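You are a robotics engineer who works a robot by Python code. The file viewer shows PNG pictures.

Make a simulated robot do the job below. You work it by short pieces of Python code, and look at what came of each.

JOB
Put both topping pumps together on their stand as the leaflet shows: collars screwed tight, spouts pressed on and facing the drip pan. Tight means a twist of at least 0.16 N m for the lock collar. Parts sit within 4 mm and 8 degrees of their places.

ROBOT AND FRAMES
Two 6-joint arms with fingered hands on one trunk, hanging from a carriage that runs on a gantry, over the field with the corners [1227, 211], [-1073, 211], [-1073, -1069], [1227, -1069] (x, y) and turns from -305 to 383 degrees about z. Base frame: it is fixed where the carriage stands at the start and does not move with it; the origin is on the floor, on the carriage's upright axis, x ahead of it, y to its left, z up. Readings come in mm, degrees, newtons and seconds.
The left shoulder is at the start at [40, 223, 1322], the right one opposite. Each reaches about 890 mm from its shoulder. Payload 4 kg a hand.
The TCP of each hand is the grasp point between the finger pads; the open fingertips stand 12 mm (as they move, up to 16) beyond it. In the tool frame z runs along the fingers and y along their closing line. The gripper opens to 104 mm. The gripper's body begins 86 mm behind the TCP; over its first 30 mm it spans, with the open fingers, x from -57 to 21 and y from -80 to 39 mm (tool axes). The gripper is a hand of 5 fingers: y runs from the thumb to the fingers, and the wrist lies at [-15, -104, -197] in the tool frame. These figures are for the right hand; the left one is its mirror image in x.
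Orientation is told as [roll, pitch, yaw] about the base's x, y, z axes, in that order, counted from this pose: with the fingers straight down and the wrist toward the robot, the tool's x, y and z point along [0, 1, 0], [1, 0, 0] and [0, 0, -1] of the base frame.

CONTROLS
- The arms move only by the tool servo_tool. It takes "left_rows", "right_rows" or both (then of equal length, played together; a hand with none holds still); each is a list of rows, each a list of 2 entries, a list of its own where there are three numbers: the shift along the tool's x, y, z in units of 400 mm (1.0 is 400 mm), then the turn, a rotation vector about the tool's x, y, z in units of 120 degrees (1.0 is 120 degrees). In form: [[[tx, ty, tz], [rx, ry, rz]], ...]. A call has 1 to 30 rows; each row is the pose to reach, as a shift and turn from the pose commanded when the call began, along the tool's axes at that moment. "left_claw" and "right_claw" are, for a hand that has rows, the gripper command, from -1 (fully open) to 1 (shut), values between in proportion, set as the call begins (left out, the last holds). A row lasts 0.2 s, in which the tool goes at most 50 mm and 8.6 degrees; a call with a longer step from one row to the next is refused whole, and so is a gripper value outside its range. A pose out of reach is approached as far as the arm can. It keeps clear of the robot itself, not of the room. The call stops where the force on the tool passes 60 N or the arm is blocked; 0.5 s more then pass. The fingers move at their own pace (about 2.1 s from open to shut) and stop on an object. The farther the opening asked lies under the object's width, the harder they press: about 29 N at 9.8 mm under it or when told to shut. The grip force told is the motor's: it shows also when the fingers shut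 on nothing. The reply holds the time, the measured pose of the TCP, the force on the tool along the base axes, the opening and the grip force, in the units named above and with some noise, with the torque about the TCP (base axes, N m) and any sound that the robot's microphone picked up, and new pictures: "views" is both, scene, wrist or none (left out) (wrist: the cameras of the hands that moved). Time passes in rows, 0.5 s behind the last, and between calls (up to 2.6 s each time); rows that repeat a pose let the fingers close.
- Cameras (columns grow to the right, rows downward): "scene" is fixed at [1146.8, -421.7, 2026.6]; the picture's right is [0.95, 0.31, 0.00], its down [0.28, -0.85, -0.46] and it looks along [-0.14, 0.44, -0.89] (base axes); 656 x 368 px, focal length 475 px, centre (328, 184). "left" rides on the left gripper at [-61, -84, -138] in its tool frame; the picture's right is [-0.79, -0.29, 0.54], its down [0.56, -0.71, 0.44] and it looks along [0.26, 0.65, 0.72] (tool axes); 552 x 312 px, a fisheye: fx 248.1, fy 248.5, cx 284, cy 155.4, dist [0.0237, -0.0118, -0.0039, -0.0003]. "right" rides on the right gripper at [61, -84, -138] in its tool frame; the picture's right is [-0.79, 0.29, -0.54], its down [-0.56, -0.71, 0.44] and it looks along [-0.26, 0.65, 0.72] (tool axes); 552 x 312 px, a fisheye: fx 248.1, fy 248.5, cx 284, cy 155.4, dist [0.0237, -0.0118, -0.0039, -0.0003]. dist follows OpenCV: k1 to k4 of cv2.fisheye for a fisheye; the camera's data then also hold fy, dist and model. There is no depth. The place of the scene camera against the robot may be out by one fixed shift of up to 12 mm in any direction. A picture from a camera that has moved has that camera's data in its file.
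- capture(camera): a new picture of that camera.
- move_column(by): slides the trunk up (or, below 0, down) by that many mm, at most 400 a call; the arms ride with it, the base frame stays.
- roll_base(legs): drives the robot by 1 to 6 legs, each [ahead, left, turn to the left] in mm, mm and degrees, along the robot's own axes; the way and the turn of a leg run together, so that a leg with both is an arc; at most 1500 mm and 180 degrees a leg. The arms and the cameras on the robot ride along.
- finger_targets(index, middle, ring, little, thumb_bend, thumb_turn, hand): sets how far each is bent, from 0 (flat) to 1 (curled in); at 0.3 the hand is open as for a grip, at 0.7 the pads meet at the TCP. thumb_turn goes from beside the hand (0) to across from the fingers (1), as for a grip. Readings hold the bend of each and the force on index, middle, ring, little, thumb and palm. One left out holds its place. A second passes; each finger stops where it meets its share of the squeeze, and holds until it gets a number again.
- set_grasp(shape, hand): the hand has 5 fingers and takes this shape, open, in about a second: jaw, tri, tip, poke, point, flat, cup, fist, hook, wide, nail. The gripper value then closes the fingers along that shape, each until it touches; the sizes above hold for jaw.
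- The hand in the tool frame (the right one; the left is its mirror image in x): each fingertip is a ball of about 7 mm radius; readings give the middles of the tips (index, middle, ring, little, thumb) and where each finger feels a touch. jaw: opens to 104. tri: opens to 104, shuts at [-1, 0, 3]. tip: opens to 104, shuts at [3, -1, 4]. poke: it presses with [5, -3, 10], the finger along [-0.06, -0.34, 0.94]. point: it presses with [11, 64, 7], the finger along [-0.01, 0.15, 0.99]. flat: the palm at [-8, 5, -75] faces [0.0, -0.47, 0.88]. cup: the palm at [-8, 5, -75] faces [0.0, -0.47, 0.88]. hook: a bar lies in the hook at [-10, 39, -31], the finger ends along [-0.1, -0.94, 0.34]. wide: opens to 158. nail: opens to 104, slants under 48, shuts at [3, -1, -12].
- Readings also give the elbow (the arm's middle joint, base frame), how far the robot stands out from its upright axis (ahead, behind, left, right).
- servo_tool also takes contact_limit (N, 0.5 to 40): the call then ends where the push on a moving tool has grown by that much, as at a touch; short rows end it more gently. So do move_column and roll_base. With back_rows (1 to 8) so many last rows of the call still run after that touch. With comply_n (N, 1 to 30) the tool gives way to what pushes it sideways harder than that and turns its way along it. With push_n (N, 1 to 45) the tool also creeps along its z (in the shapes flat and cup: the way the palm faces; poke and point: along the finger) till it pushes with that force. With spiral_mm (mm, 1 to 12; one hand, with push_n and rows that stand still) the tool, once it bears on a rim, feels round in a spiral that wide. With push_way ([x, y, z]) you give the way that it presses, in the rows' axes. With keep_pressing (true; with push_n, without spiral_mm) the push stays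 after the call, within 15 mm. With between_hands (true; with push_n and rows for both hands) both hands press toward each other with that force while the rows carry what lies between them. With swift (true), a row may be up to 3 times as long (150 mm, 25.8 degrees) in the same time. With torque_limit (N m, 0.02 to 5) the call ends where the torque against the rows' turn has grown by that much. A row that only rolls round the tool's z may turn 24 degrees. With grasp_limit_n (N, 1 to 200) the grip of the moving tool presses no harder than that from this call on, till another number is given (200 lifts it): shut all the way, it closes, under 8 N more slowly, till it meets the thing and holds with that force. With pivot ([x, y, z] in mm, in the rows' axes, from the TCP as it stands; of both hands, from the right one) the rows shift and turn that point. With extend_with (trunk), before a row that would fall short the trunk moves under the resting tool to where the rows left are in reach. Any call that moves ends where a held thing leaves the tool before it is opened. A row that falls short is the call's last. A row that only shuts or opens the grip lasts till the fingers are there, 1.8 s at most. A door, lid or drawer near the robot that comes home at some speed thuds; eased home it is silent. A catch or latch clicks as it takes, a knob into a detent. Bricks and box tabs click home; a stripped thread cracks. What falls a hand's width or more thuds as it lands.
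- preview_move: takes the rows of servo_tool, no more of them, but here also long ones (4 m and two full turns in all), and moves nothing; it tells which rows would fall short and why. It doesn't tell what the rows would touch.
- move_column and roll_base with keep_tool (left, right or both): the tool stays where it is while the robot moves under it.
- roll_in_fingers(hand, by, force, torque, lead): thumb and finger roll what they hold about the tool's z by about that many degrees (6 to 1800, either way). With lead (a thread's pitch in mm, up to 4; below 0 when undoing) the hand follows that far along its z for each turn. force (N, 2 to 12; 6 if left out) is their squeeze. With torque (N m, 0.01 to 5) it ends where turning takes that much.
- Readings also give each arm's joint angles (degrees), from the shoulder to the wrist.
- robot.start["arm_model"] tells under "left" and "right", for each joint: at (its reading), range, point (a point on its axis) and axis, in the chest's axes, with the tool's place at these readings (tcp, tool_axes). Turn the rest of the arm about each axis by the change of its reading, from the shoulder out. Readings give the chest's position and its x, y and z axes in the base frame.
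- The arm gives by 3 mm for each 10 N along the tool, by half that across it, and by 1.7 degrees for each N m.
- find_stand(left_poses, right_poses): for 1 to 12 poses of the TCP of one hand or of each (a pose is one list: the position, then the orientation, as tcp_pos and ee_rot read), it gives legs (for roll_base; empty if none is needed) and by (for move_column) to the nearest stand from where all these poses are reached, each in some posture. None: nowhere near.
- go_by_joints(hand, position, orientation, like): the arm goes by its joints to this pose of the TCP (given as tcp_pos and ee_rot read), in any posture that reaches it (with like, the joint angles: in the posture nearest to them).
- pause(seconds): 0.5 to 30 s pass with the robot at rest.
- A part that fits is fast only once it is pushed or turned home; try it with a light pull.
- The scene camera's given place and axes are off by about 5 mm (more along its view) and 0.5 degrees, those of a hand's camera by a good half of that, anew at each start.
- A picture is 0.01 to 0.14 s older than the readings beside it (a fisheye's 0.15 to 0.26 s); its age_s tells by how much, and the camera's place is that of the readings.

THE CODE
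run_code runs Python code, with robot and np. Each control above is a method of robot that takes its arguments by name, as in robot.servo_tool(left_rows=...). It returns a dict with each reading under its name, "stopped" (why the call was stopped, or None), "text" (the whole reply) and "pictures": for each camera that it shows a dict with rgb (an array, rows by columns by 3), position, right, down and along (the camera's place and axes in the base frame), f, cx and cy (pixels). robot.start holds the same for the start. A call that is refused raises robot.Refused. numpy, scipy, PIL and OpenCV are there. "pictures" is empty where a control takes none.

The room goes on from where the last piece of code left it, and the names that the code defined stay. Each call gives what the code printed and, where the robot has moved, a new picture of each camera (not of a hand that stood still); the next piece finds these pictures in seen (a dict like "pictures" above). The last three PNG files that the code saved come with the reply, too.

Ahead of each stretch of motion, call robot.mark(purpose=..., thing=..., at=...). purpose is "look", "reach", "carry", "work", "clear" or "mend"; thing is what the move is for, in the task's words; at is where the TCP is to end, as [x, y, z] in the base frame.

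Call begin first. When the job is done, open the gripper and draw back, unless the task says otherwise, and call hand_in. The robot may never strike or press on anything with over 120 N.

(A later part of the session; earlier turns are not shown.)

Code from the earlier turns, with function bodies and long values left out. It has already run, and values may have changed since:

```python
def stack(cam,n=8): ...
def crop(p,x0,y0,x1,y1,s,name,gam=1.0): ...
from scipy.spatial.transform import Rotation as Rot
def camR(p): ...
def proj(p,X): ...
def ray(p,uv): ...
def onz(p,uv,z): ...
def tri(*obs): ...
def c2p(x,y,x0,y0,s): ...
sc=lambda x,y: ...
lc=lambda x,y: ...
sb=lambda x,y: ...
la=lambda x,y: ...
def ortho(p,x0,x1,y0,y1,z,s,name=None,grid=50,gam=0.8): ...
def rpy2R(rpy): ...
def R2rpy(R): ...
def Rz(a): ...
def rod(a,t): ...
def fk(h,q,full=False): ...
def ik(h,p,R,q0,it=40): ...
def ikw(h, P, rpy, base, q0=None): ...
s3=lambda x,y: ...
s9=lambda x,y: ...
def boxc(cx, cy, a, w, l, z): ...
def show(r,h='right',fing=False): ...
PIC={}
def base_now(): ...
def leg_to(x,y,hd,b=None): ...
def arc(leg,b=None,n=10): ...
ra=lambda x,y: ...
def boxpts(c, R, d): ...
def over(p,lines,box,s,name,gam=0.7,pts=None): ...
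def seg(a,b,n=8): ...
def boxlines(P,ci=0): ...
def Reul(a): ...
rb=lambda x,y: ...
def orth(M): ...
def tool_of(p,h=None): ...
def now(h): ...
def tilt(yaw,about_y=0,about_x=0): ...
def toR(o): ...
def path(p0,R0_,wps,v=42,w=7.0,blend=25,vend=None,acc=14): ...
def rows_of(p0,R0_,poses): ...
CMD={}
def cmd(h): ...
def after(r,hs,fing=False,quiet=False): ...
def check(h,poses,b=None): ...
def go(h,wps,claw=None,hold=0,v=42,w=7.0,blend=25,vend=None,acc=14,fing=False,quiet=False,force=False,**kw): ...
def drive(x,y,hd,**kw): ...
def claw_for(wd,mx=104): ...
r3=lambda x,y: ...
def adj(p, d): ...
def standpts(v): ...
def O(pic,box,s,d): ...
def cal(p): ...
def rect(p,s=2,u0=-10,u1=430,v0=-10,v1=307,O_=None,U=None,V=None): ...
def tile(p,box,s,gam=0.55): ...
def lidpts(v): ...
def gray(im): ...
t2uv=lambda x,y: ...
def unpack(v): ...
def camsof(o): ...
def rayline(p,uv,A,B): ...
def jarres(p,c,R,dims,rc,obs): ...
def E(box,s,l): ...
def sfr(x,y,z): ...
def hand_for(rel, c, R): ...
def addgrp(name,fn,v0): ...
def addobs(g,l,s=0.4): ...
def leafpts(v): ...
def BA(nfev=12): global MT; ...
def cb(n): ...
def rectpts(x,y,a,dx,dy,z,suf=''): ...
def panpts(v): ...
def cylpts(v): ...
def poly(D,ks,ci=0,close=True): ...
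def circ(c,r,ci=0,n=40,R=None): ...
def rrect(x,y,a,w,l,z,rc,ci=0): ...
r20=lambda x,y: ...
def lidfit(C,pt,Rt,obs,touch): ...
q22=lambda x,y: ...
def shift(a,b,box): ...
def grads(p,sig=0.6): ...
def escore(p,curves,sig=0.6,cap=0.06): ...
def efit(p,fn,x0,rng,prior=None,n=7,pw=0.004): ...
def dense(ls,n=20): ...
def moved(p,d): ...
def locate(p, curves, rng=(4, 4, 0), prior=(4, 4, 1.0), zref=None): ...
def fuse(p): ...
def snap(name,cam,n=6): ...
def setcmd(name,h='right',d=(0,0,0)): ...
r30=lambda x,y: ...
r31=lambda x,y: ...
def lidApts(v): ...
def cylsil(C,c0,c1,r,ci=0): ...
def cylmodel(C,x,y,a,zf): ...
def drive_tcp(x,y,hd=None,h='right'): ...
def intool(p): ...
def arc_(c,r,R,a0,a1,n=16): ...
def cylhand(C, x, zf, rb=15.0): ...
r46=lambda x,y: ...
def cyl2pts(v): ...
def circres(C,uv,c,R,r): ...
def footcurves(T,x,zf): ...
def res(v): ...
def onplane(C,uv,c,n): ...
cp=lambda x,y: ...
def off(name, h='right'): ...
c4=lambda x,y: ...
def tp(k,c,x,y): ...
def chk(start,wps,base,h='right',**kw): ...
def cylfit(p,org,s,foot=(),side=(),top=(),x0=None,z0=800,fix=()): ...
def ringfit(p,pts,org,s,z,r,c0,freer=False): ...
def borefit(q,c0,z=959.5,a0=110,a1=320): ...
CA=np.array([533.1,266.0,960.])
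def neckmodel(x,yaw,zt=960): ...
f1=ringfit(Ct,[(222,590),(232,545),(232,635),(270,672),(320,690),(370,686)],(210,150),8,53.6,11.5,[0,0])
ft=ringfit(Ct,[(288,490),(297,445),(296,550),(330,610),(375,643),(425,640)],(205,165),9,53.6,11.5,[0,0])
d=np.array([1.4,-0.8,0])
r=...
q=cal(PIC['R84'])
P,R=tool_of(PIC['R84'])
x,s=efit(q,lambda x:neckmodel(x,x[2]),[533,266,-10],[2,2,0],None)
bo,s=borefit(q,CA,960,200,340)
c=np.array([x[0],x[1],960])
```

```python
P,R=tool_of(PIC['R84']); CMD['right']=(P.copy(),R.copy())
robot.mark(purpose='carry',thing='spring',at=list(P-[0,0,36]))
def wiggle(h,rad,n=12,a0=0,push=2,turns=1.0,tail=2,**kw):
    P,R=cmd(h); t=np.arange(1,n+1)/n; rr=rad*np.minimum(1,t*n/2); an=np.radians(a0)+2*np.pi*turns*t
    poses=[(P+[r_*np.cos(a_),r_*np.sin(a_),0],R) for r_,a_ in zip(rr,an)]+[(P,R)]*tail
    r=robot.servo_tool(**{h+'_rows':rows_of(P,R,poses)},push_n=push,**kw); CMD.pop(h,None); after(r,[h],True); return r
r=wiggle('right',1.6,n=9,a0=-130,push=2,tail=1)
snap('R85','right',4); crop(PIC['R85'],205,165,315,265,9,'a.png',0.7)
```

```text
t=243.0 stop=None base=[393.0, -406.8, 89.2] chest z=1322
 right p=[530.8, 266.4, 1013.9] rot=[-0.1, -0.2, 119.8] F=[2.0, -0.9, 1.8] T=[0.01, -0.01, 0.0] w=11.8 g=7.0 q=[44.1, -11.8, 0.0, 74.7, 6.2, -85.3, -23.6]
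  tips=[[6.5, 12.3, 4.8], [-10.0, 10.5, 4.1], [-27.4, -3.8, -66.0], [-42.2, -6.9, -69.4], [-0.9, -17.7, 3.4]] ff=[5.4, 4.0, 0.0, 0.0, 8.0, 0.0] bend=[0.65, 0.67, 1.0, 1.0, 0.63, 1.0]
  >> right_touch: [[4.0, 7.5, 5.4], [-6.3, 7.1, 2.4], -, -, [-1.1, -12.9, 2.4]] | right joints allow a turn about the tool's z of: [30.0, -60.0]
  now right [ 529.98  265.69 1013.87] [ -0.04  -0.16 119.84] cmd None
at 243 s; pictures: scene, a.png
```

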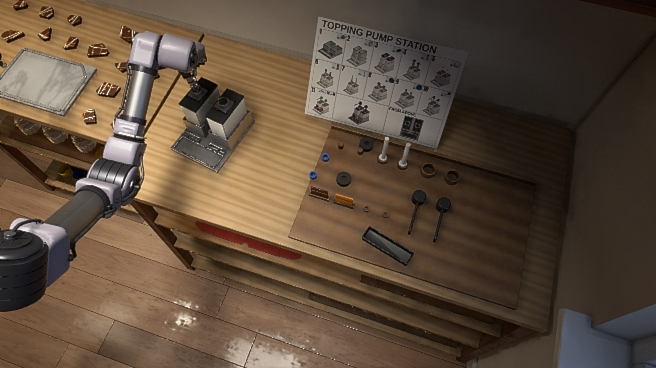

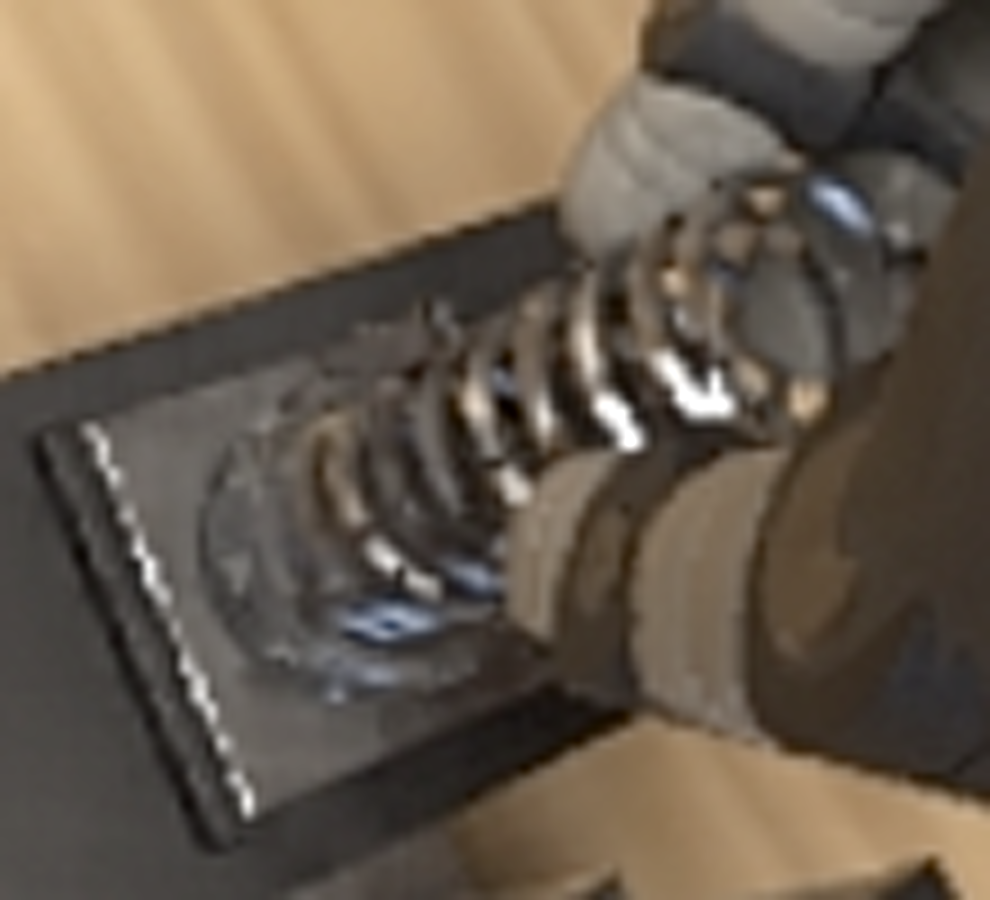

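```python
def edge_wps(P,R,ft,u,th=9,e=2.5,over_=1.3,lift=3,z0=0.2,deep=10):
    # P,R: hand pose with the foot centred on the rim level; u: bearing of the low side
    F=P+R@ft; uv=np.array([np.cos(np.radians(u)),np.sin(np.radians(u)),0]); ax=np.cross([0,0,1],uv)
    def pose(d,z,t):
        Rt=Rot.from_rotvec(ax*np.radians(t)).as_matrix()@R; return (F+uv*d+[0,0,z]-Rt@ft,Rt)
    return [pose(-e,lift+1,th),pose(-e,z0,th),pose(over_,z0-1.0,th),pose(over_*0.8,-3.5,th*0.75),pose(0.4,-6,th*0.3),pose(0,-deep,0)]
P,R=tool_of(PIC['R85']); CMD['right']=(P.copy(),R.copy())
W=edge_wps(P+[0,0,0.4],R,ft,290)
for w_ in W: print(w_[0],R2rpy(w_[1]))
robot.mark(purpose='mend',thing='spring',at=list(P-[0,0,36]))
r=go('right',[(P+[0,0,3],R),W[0]],v=6,w=4,acc=6,blend=1,quiet=True)
r=go('right',W[1:],v=2.2,w=1.6,acc=3,vend=2,blend=0.3,contact_limit=5,fing=True)
snap('R86','right',4); crop(PIC['R86'],205,165,315,265,9,'a.png',0.7)
```

```text
[ 532.41  260.5  1017.78] [ -1.62  -9.04 119.95]
[ 532.41  260.5  1013.98] [ -1.62  -9.04 119.95]
[ 533.71  256.93 1012.98] [ -1.62  -9.04 119.95]
[ 532.9   259.14 1010.53] [ -1.23  -6.83 119.89]
[ 531.39  263.29 1008.27] [ -0.53  -2.84 119.83]
[ 530.39  266.04 1004.29] [ -0.07  -0.18 119.82]
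t=246.5 stop=None base=[393.0, -406.8, 89.2] chest z=1322
 right p=[530.9, 267.5, 1003.6] rot=[-0.2, 0.0, 120.3] F=[0.2, 0.1, 0.1] T=[-0.02, 0.0, -0.01] w=11.8 g=7.0 q=[43.6, -11.7, 0.0, 73.9, 6.6, -84.2, -24.2]
  tips=[[6.5, 12.3, 4.8], [-10.0, 10.5, 4.1], [-27.4, -3.8, -66.0], [-42.2, -6.9, -69.4], [0.5, -17.6, 3.1]] ff=[5.0, 3.8, 0.0, 0.0, 7.7, 0.0] bend=[0.65, 0.67, 1.0, 1.0, 0.63, 1.0]
  >> right_touch: [[3.6, 7.8, 4.9], [-7.2, 6.8, 3.5], -, -, [-0.3, -13.1, 3.5]] | right joints allow a turn about the tool's z of: [30.0, -60.0]
  now right [ 529.51  267.11 1002.87] [ -0.01  -0.1  120.16] cmd [ 530.39  266.04 1004.29]
at 247 s; pictures: scene, right, a.png
```

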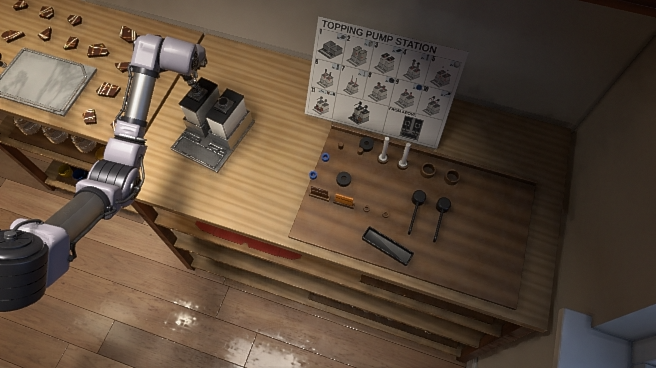

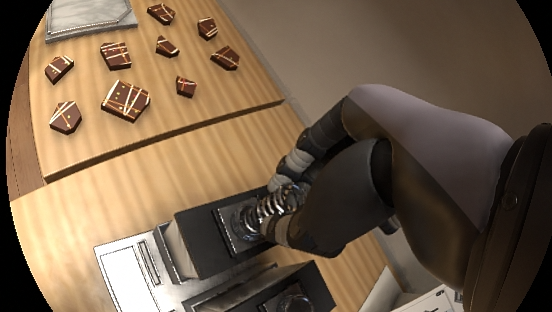

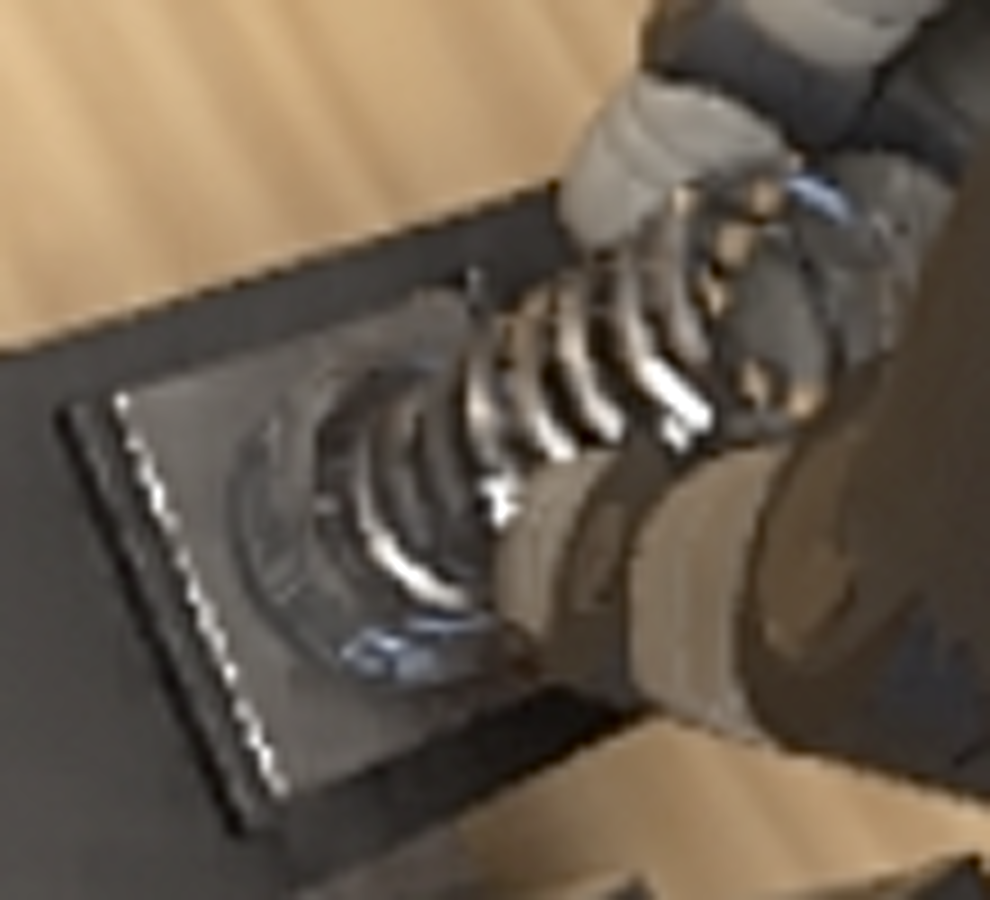

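```python
P=cmd('right')[0]
robot.mark(purpose='carry',thing='spring',at=list(P-[0,0,26]))
r=go('right',[(P-[0,0,26],None)],v=5,acc=5,contact_limit=3,quiet=True); print(r['stopped'])
if not r['stopped']:
    robot.mark(purpose='clear',thing='spring',at=list(P-[0,0,26]))
    r=go('right',[],claw=claw_for(36),hold=3,fing=True)
snap('R87','right',4); crop(PIC['R87'],205,165,315,265,7,'a.png',0.7)
p=cal(PIC['R69'])
xp2=cylfit(p,(20,10),6,[],[(752,430),(718,640),(862,420),(812,640),(700,790),(783,770)],[(778,325),(795,292),(830,278),(870,293),(888,325),(870,358),(830,367),(795,355)],[1143,297,6,131],z0=812)
xp1=cylfit(p,(20,10),6,[],[(340,200),(352,480),(434,200),(436,480),(375,640),(443,620)],[(336,125),(352,92),(395,76),(428,88),(434,108),(415,140),(375,153)],[1083,297,6,131],z0=812)
print(tri((p,c2p(832,322,20,10,6)),(cal(PIC['S62']),cp(690,173))),tri((p,c2p(385,114,20,10,6)),(cal(PIC['S62']),cp(585,143))))
for z in (822,824,826):
    ringfit(p,[(653,805),(668,765),(660,840),(725,874),(780,855),(808,805),(795,765)],(20,10),6,z,11.5,[1143,297],True)
    ringfit(cal(PIC['R70']),[(653,555),(675,510),(672,615),(750,646),(825,625),(862,565),(845,520)],(20,0),6,z,11.5,[1143,297],True)
```

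```text
None
t=249.9 stop=None base=[393.0, -406.8, 89.2] chest z=1322
 right p=[531.4, 266.9, 975.9] rot=[-0.2, -0.1, 120.3] F=[-1.1, -0.3, -0.6] T=[0.0, 0.0, 0.0] w=35.6 g=0.0 q=[42.0, -11.4, 0.0, 71.8, 6.8, -80.5, -25.0]
  tips=[[8.1, 25.3, 3.6], [-9.8, 25.1, 3.8], [-26.0, -7.7, -55.4], [-42.4, -9.3, -61.7], [0.6, -25.6, 3.5]] ff=[0.1, 0.0, 0.1, 0.0, 0.0, 0.0] bend=[0.56, 0.56, 0.95, 0.96, 0.56, 1.0]
  >> left_mean force: [-0.19, -0.06, 0.13] | right_mean force: [0.01, -0.03, -0.09] | right joints allow a turn about the tool's z of: [30.0, -50.0]
  now right [530.15 266.96 977.79] [  0.02  -0.14 120.19] cmd [530.39 266.04 978.29]
fit [1158.78  247.89    3.17  167.7 ] res [ 0.1 -0.1 -0.3  0.2 -0.2  0.3  0.  -0.1  0.3  0.  -0.3 -0.2  0.1  0.2]
fit [1126.29  249.1     3.25  166.53] res [-0.4  0.   0.  -0.   0.  -0.3 -0.1  0.1  0.4  0.1 -0.2  0.2  0.4]
(array([1141.01,  302.21,  924.95]), [0.43745011661307326, 0.43745011661328037]) (array([1081.36,  301.36,  926.32]), [0.03330893466930754, 0.03330893466936272])
ring [1141.07  302.47   12.51] [ 0.  -0.6  0.7 -0.1 -0.5  0.2  0.3]
ring [1140.31  303.9    12.37] [-0.1 -0.3  0.5 -0.1 -0.4  0.2  0.2]
ring [1141.4   301.43   12.39] [ 0.  -0.5  0.7 -0.1 -0.5  0.2  0.3]
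ring [1140.85  302.34   12.19] [-0.1 -0.3  0.5 -0.1 -0.4  0.2  0.2]
ring [1141.73  300.39   12.27] [ 0.  -0.5  0.7 -0.1 -0.5  0.2  0.3]
ring [1141.4   300.78   12.01] [-0.1 -0.3  0.5 -0.1 -0.4  0.2  0.2]
at 250 s; pictures: scene, right, a.png
```

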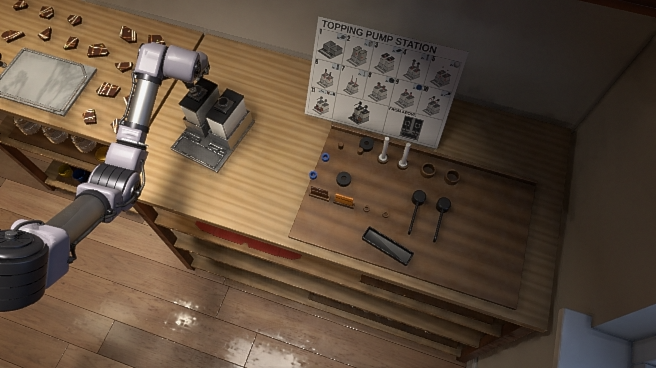

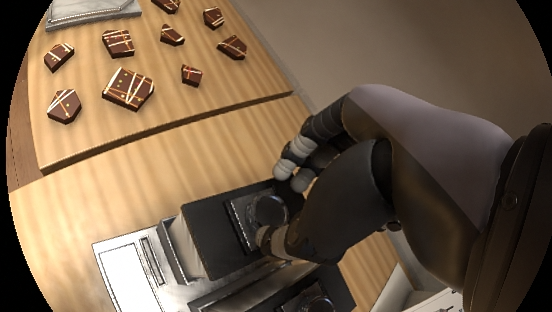

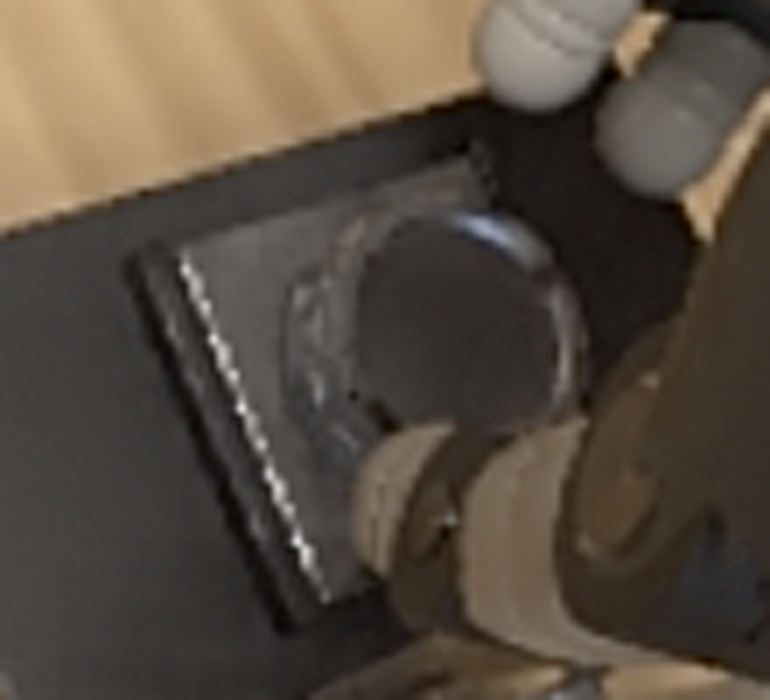

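```python
P=cmd('right')[0]
robot.mark(purpose='reach',thing='plunger',at=[1141,301,890])
r=go('right',[(P+[10,-3,30],None),((640,235,1010),112),((770,180,1005),100)],claw=claw_for(30),quiet=True)
r=drive_tcp(1135,290,90)
r=go('right',[((1140,299,965),98)],hold=2,fing=True)
snap('R88','right',6); crop(PIC['R88'],130,130,330,300,5,'a.png',0.6)
```

```text
t=255.0 stop=None base=[767.5, -302.6, 89.9] chest z=1322
 right p=[1134.0, 289.8, 1004.7] rot=[-0.3, 0.1, 100.9] F=[-0.2, 1.1, 0.8] T=[-0.01, -0.02, 0.02] w=30.7 g=0.2 q=[28.1, 20.2, 0.0, 97.7, 26.4, -88.7, -6.4]
t=256.3 stop=None base=[768.0, -302.5, 89.9] chest z=1322
 right p=[1140.7, 297.8, 964.8] rot=[0.1, 0.3, 98.1] F=[0.5, -0.1, -0.3] T=[-0.02, 0.0, 0.01] w=30.7 g=0.0 q=[26.6, 18.8, 0.0, 92.0, 23.6, -82.1, -6.6]
  tips=[[7.7, 21.9, 3.6], [-9.9, 21.5, 4.2], [-25.9, -6.3, -54.5], [-42.3, -9.5, -61.5], [0.3, -22.6, 2.6]] ff=[0.0, 0.0, 0.0, 0.0, 0.0, 0.0] bend=[0.59, 0.58, 0.95, 0.96, 0.58, 1.0]
  >> left_mean force: [-0.1, -0.15, -0.15] | right_mean force: [0.18, 0.03, -0.73] | right joints allow a turn about the tool's z of: [140.0, -90.0]
  now right [1140.92  298.93  965.21] [ 0.12  0.25 98.18] cmd [1140.  299.  965.]
at 256 s; pictures: scene, right, left, a.png
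```

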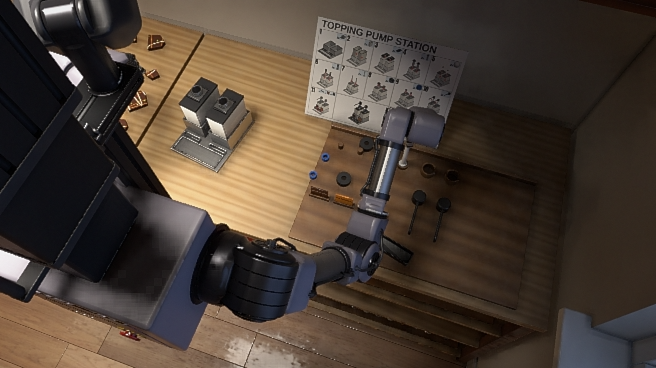

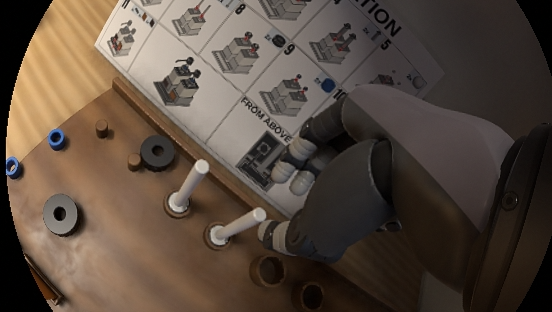

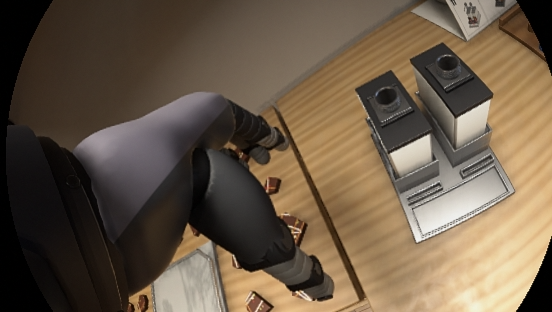

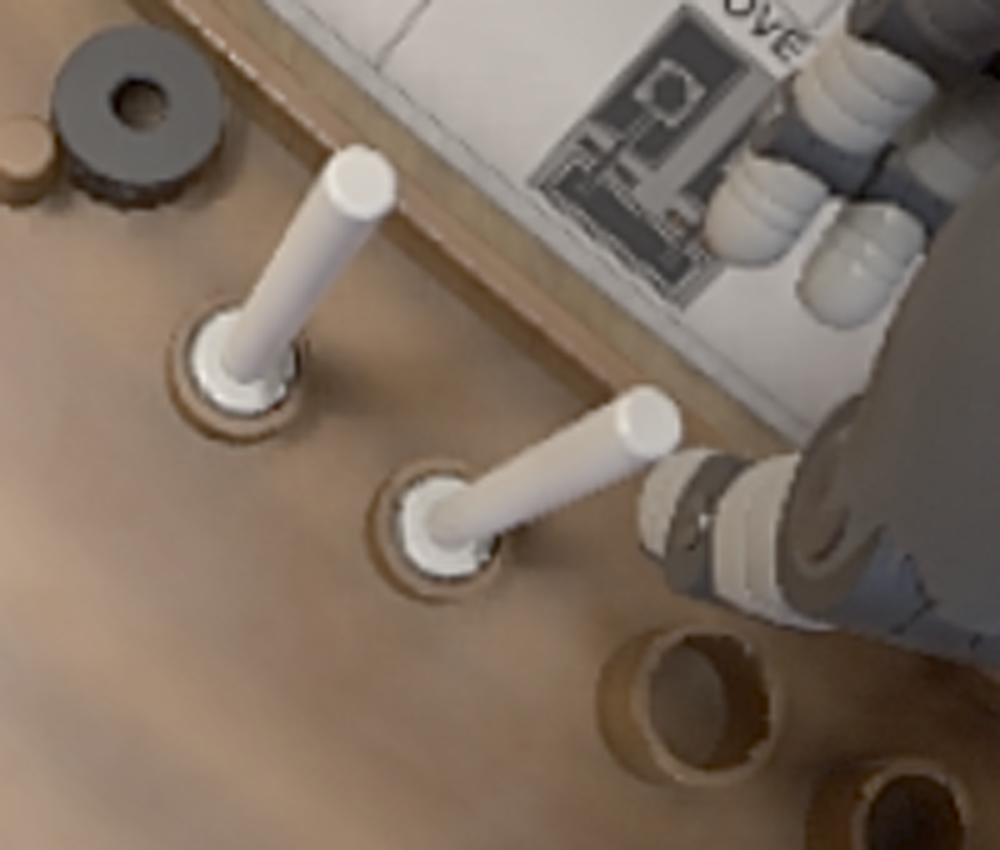

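```python
snap('L88','left',4)
q=cal(PIC['R88']); c5=lambda x,y:c2p(x,y,130,130,5)
T2=tri((q,c5(649,423)),(p,c2p(832,322,20,10,6))); T1=tri((q,c5(361,183)),(p,c2p(385,114,20,10,6))); print(T2,T1)
print(onz(q,c5(649,423),926),onz(q,c5(447,527),826),onz(q,c5(361,183),926),onz(q,c5(243,360),826))
c=(onz(q,c5(649,423),926)*2+onz(q,c5(447,527),826))/3
R=tilt(98); o=off('R88'); Pg=np.array([c[0],c[1],888])+o-R@np.array([-1.0,1.0,3.7]); print(Pg)
robot.mark(purpose='reach',thing='plunger',at=list(Pg))
r=go('right',[(Pg+[0,0,55],R),(Pg,R)],v=25,vend=6,quiet=True)
r=go('right',[],claw=1,hold=5,grasp_limit_n=10,fing=True)
snap('R89','right',4); crop(PIC['R89'],200,140,340,270,7,'a.png',0.7)
```

```text
(array([1142.18,  300.95,  927.28]), [0.5261255936170239, 0.5261255936170188]) (array([1082.06,  301.13,  927.07]), [0.47242933918617386, 0.47242933918609215])
[1142.88  302.16  926.  ] [1142.37  301.15  826.  ] [1082.19  302.2   926.  ] [1082.    301.43  826.  ]
[1141.05  301.33  891.69]
t=260.0 stop=None base=[768.0, -302.5, 89.9] chest z=1322
 right p=[1141.2, 302.7, 892.6] rot=[0.0, 0.3, 98.2] F=[0.9, -0.2, 0.0] T=[0.0, 0.04, -0.03] w=3.5 g=6.8 q=[24.0, 16.6, 0.0, 82.9, 22.4, -71.0, -10.5]
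  tips=[[5.9, 7.8, 4.1], [-9.7, 5.8, 2.4], [-27.0, -6.2, -63.7], [-41.7, -9.2, -68.0], [-0.5, -11.7, 2.6]] ff=[3.8, 2.1, 0.1, 0.0, 6.4, 0.1] bend=[0.68, 0.7, 1.0, 1.0, 0.67, 1.0]
  >> left_mean force: [-0.16, -0.01, -0.06] | right_mean force: [0.02, -0.29, 0.04] | right_touch: [[2.8, 3.9, 4.2], [-6.1, 2.7, 4.0], -, -, [0.2, -5.8, 2.7]] | right joints allow a turn about the tool's z of: [130.0, -70.0]
  now right [1141.14  301.94  891.8 ] [ 0.25  0.3  98.17] cmd [1141.05  301.33  891.69]
at 260 s; pictures: scene, right, a.png
```

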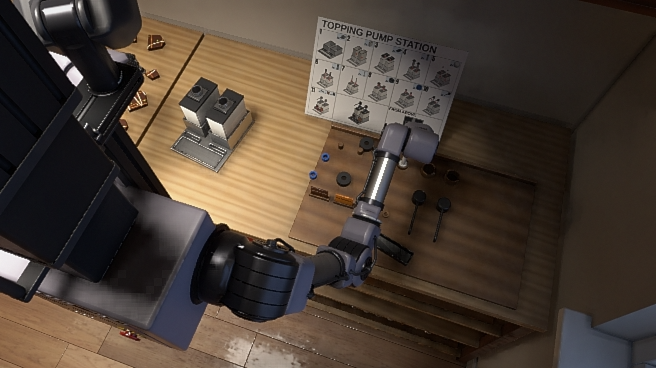

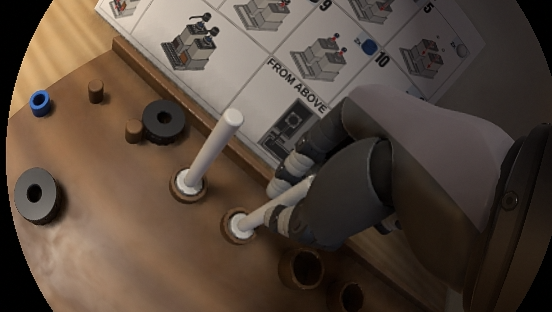

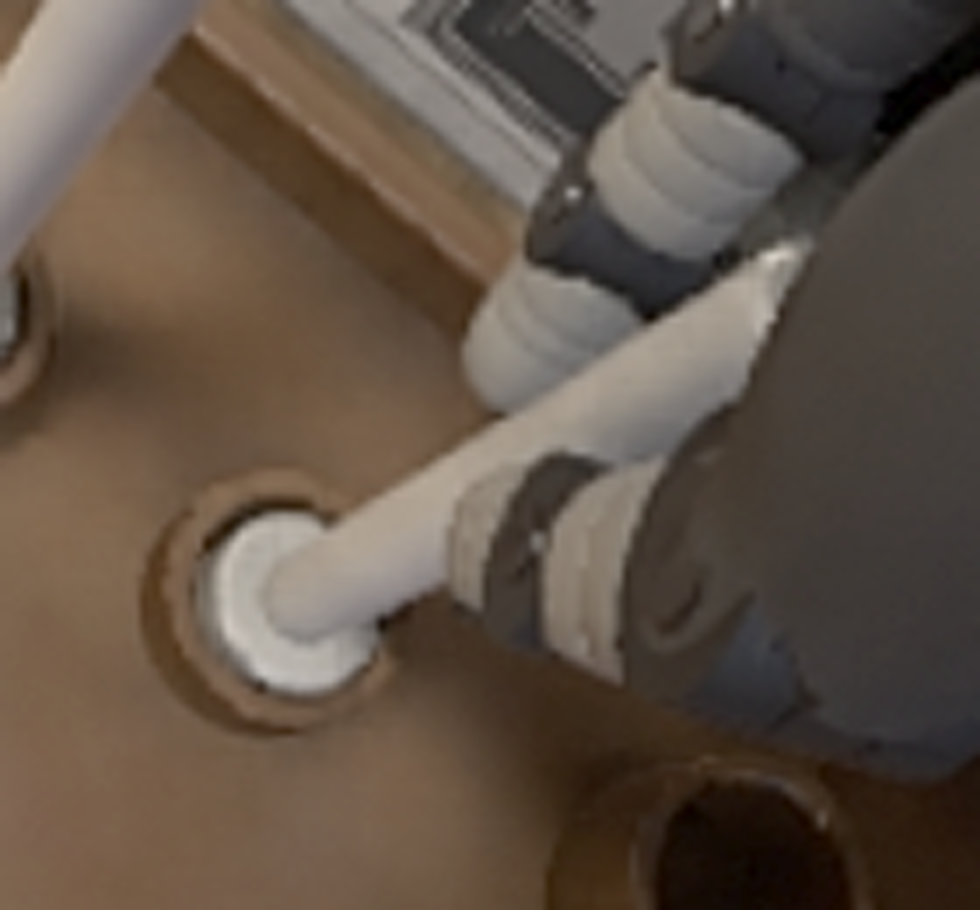

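```python
P=cmd('right')[0]; R=tilt(108); ft=np.array([-1,-0.5,80.]); Ph=CA+[0,0,13]-R@ft
robot.mark(purpose='carry',thing='plunger',at=list(Ph-[0,0,70]))
r=go('right',[(P+[0,0,40],None),(P+[-25,-10,175],106)],acc=9,fing=True)
r=drive_tcp(548,262,90)
r=go('right',[(Ph,R)],hold=2,fing=True,vend=5)
snap('R90','right',6); crop(PIC['R90'],195,165,315,270,8,'a.png',0.7)
```

```text
t=262.3 stop=None base=[768.0, -302.5, 89.9] chest z=1322
 right p=[1117.4, 290.5, 1066.9] rot=[-0.1, 0.1, 106.1] F=[0.1, -0.5, 0.0] T=[0.0, 0.0, 0.01] w=3.1 g=6.3 q=[34.3, 20.0, 0.0, 101.1, 29.9, -98.2, -7.8]
  tips=[[5.9, 7.8, 4.1], [-11.0, 5.8, 4.0], [-27.0, -4.0, -65.1], [-42.8, -6.3, -70.0], [-0.5, -11.7, 2.6]] ff=[4.4, 2.2, 0.0, 0.0, 6.4, 0.1] bend=[0.68, 0.7, 1.0, 1.0, 0.67, 1.0]
  >> right_touch: [[2.8, 3.7, 4.8], [-5.9, 3.4, 3.5], -, -, [0.6, -6.8, 3.3]] | right joints allow a turn about the tool's z of: [110.0, -60.0]
  now right [1116.75  290.44 1067.08] [  0.    -0.06 105.99] cmd [1116.05  291.33 1066.69]
t=265.8 stop=None base=[197.8, -333.2, 90.2] chest z=1322
 right p=[540.0, 261.9, 1065.3] rot=[-0.1, 0.0, 106.5] F=[0.3, 0.1, -0.5] T=[0.02, -0.01, -0.04] w=3.1 g=6.7 q=[34.3, 20.0, 0.0, 101.0, 29.8, -98.1, -7.8]
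  >> right_touch: [[3.0, 4.2, 3.4], [-6.0, 3.0, 4.2], -, -, [1.5, -5.9, 2.2]]
t=266.7 stop=None base=[197.4, -333.2, 90.2] chest z=1322
 right p=[531.2, 266.9, 1053.3] rot=[-0.1, 0.1, 107.7] F=[-0.3, 0.1, 0.0] T=[-0.01, 0.02, -0.02] w=3.1 g=6.4 q=[33.8, 18.2, 0.0, 99.7, 28.7, -96.8, -9.8]
  tips=[[5.9, 7.8, 4.1], [-11.0, 5.8, 4.0], [-27.0, -4.0, -65.1], [-42.8, -6.3, -70.0], [-0.5, -11.7, 2.6]] ff=[4.4, 2.4, 0.0, 0.1, 6.2, 0.1] bend=[0.68, 0.7, 1.0, 1.0, 0.67, 1.0]
  >> left_mean force: [0.28, -0.49, 0.44] | right_mean force: [0.5, 0.25, -0.36] | right_touch: [[3.1, 3.5, 4.0], [-6.3, 3.4, 4.2], -, -, [0.6, -5.9, 2.5]] | right joints allow a turn about the tool's z of: [110.0, -60.0]
  now right [ 532.19  266.39 1053.24] [  0.06   0.13 107.71] cmd [ 531.99  266.17 1053.  ]
at 267 s; pictures: scene, right, left, a.png
```

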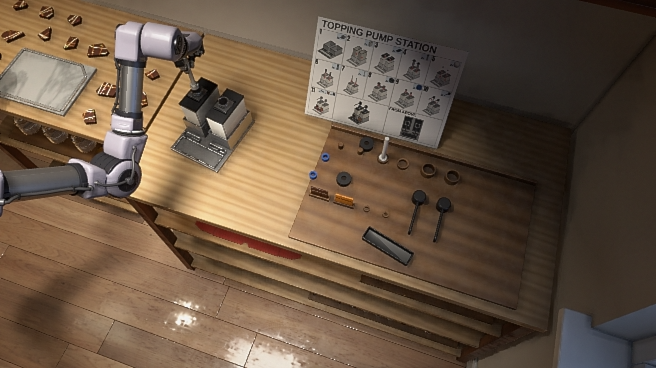

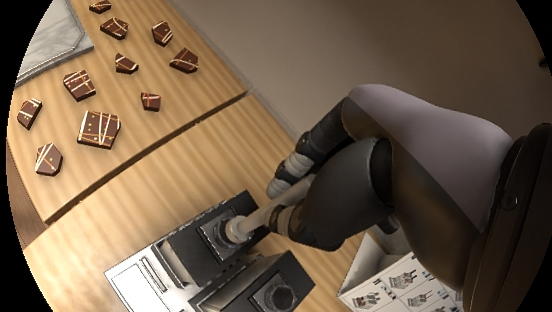

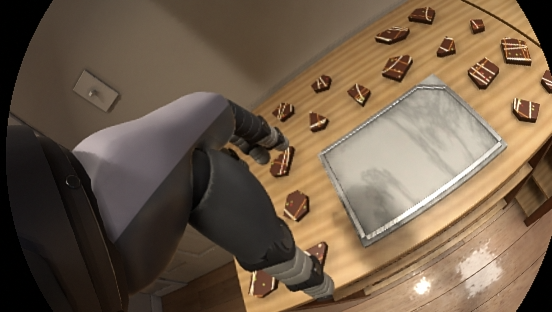

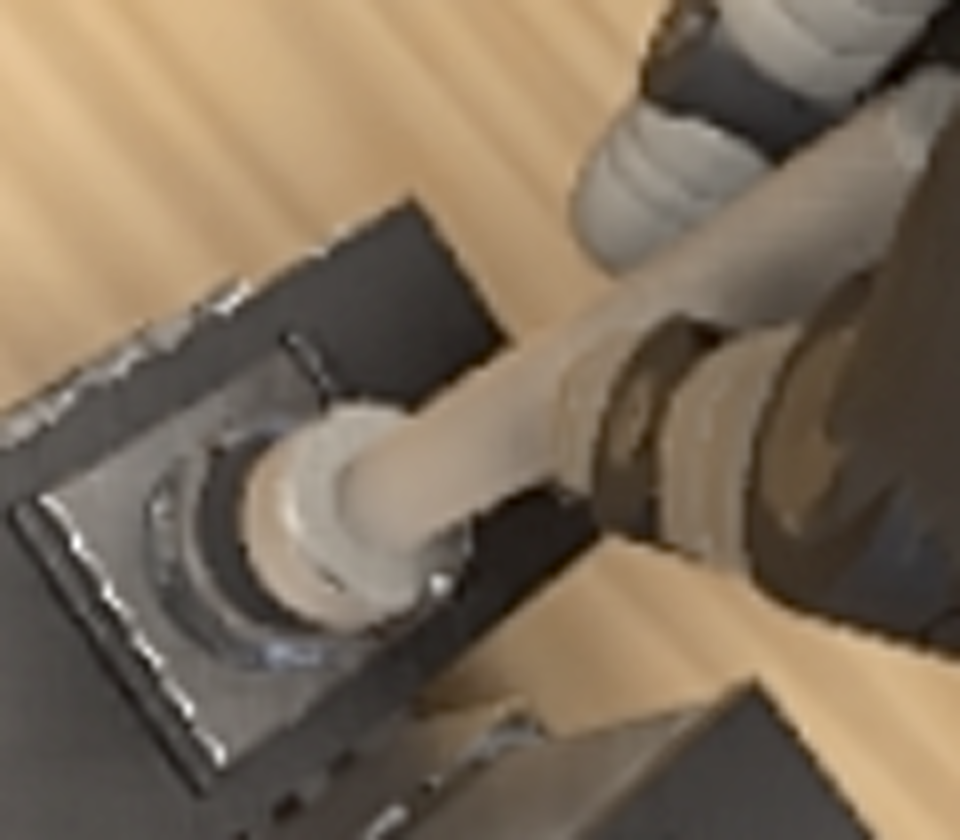

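```python
Ct=intool(PIC['R90']); ft=ringfit(Ct,[(241,520),(248,470),(250,565),(285,608),(340,632),(380,622)],(195,165),8,79.3,12,[0,0],True)
ft=ringfit(Ct,[(241,520),(248,470),(250,565),(285,608),(340,632),(380,622)],(195,165),8,79.3,12,[0,0])
tp_=ringfit(Ct,[(283,500),(305,435),(360,402),(400,410),(300,560),(370,603),(430,590)],(195,165),8,67,12,[0,0],True)
q=cal(PIC['R90']); P,R=tool_of(PIC['R90'])
x,s=efit(q,lambda x:neckmodel(x,x[2]),[533,266,-10],[2,2,0],None); print(x,s); bo,s=borefit(q,CA,960,150,310); print(bo,s,P+R@ft)
c=np.array([x[0],x[1],960])
over(q,circ(c,12.6)+circ(c,15.3,1)+circ(P+R@ft,12,2)+circ(P+R@tp_,12,3),(208,202,263,257),16,'a.png',0.6)
```

```text
ring [-2.4  -2.89 12.63] [-0.2  0.2  0.  -0.   0.3 -0.2]
ring [-2.12 -3.64 12.01] [-0.2  0.5 -0.1 -0.2  0.3  0.2]
ring [-1.9  -3.02 11.6 ] [-0.1 -0.3  0.2  0.   0.3 -0.  -0.2]
[533.14 265.04 -10.87] 0.5308404335587474
[536.79 270.35 960.  ] 0.6958765523916421 [534.9  263.67 973.98]
at 267 s; pictures: a.png
```

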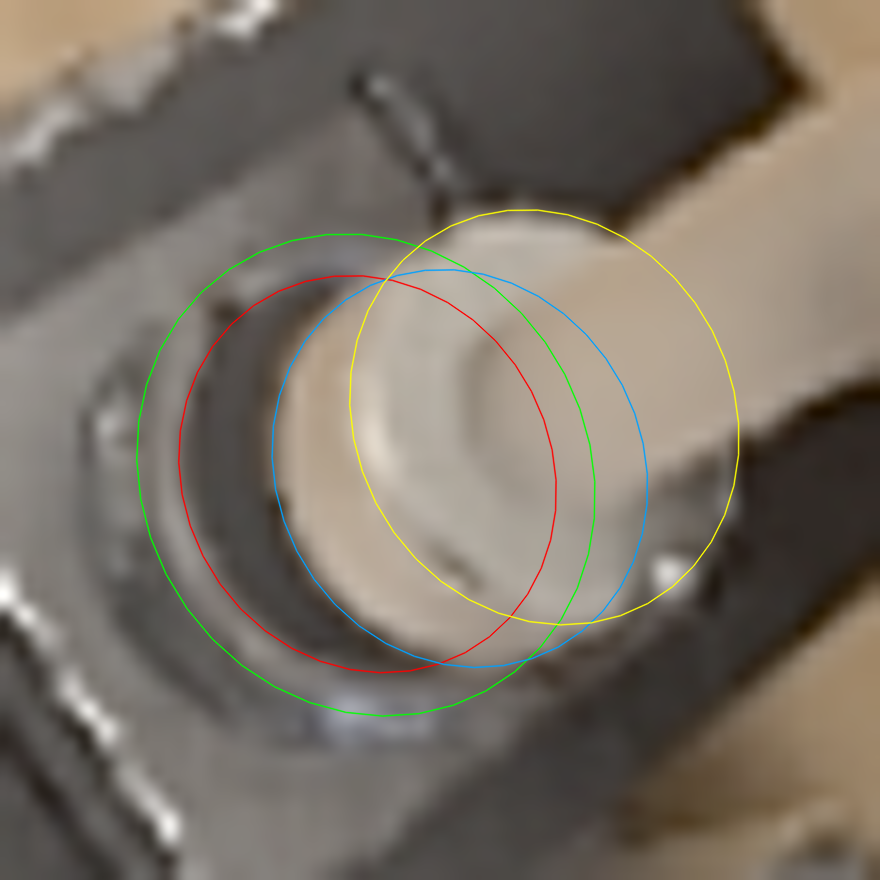

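```python
def upright(R,ft,grip):
    a_=R@(ft-grip); a_/=np.linalg.norm(a_); ax=np.cross(a_,[0,0,-1]); return Rot.from_rotvec(ax/np.linalg.norm(ax)*np.arcsin(np.linalg.norm(ax))).as_matrix()@R
ft=np.array([-2.1,-3.4,80.]); Pc,Rc_=cmd('right'); o=off('R90')
Ru=upright(Rc_,ft,np.array([-1.7,-1.2,3.7])); F=np.array([533.1,265.3,960.2])+o; P0=F-Ru@ft
W=edge_wps(P0,Ru,ft,285,th=8,e=2.5,over_=1.5,lift=3,deep=12)
robot.mark(purpose='carry',thing='plunger',at=list(P0-[0,0,62]))
r=go('right',[W[0]],v=8,w=4,acc=6,blend=1,quiet=True)
r=go('right',W[1:],v=2.2,w=1.6,acc=3,vend=2,blend=0.3,contact_limit=5,fing=True)
snap('R91','right',4); crop(PIC['R91'],195,165,315,270,8,'a.png',0.7)
```

```text
t=271.2 stop=None base=[197.4, -333.2, 90.2] chest z=1322
 right p=[530.5, 264.5, 1028.6] rot=[0.1, -1.6, 108.0] F=[0.4, -0.1, 0.9] T=[0.01, 0.0, -0.02] w=3.5 g=7.1 q=[30.0, 18.9, 0.0, 100.0, 29.8, -91.6, -10.2]
  tips=[[5.9, 7.8, 4.1], [-11.0, 5.8, 4.0], [-27.0, -4.0, -65.1], [-42.8, -6.3, -70.0], [-0.5, -11.7, 2.6]] ff=[4.7, 2.4, 0.0, 0.1, 6.4, 0.0] bend=[0.69, 0.7, 1.0, 1.0, 0.67, 1.0]
  >> right_touch: [[2.8, 4.2, 3.7], [-5.5, 2.7, 4.5], -, -, [0.5, -5.9, 2.8]] | right joints allow a turn about the tool's z of: [120.0, -70.0]
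  now right [ 530.45  265.16 1027.45] [  0.28  -1.7  108.  ] cmd [ 531.46  265.34 1028.01]
at 271 s; pictures: scene, right, a.png
```

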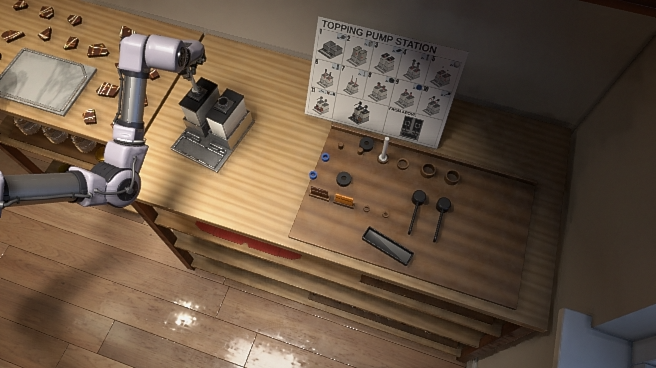

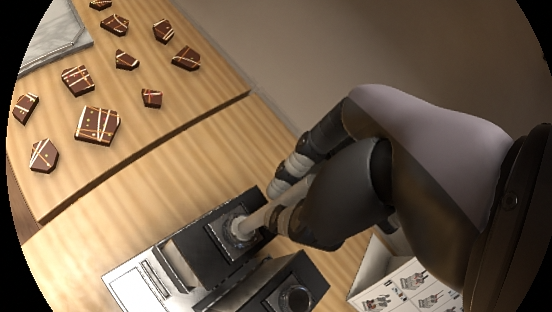

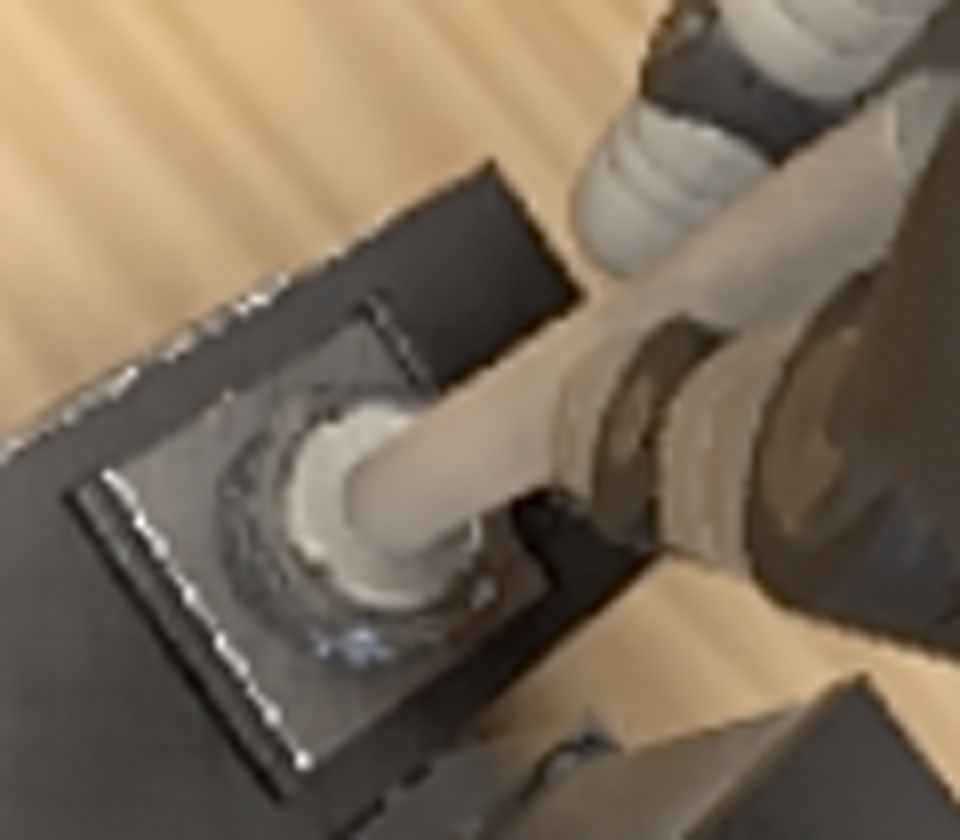

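```python
P=cmd('right')[0]
robot.mark(purpose='carry',thing='plunger',at=[P[0],P[1],974])
r=go('right',[((P[0]+0.4,P[1]+0.4,973.5),None)],v=5,acc=5,contact_limit=2.5,fing=True)
snap('R92','right',4); crop(PIC['R92'],195,145,335,270,7,'a.png',0.7)
```

```text
t=274.2 stop=stopped in row 12 (right hand): the force on the tool changed by as much as was asked; the commanded pose now lies on the row's line, as far along as the tool got base=[197.4, -333.2, 90.2] chest z=1322
 right p=[532.1, 267.0, 980.3] rot=[0.1, -1.6, 108.0] F=[-0.6, -0.6, 1.2] T=[-0.02, -0.02, 0.04] w=3.7 g=8.6 q=[26.5, 17.6, 0.0, 96.0, 28.5, -84.8, -13.0]
  tips=[[5.9, 7.8, 4.1], [-11.0, 5.8, 4.0], [-27.0, -4.0, -65.1], [-42.8, -6.3, -70.0], [-0.5, -11.7, 2.6]] ff=[6.0, 2.2, 0.0, 0.0, 7.6, 0.0] bend=[0.7, 0.7, 1.0, 1.0, 0.67, 1.0]
  >> right_touch: [[2.7, 4.1, 3.7], [-5.7, 3.2, 4.4], -, -, [-0.2, -6.1, 2.5]] | right joints allow a turn about the tool's z of: [140.0, -100.0] | stopped in row 12 (right hand): the force on the tool changed by as much as was asked; the commanded pose now lies on the row's line, as far along as the tool got
  now right [532.22 266.95 979.18] [  0.17  -1.64 108.07] cmd None
at 274 s; pictures: scene, right, a.png
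```

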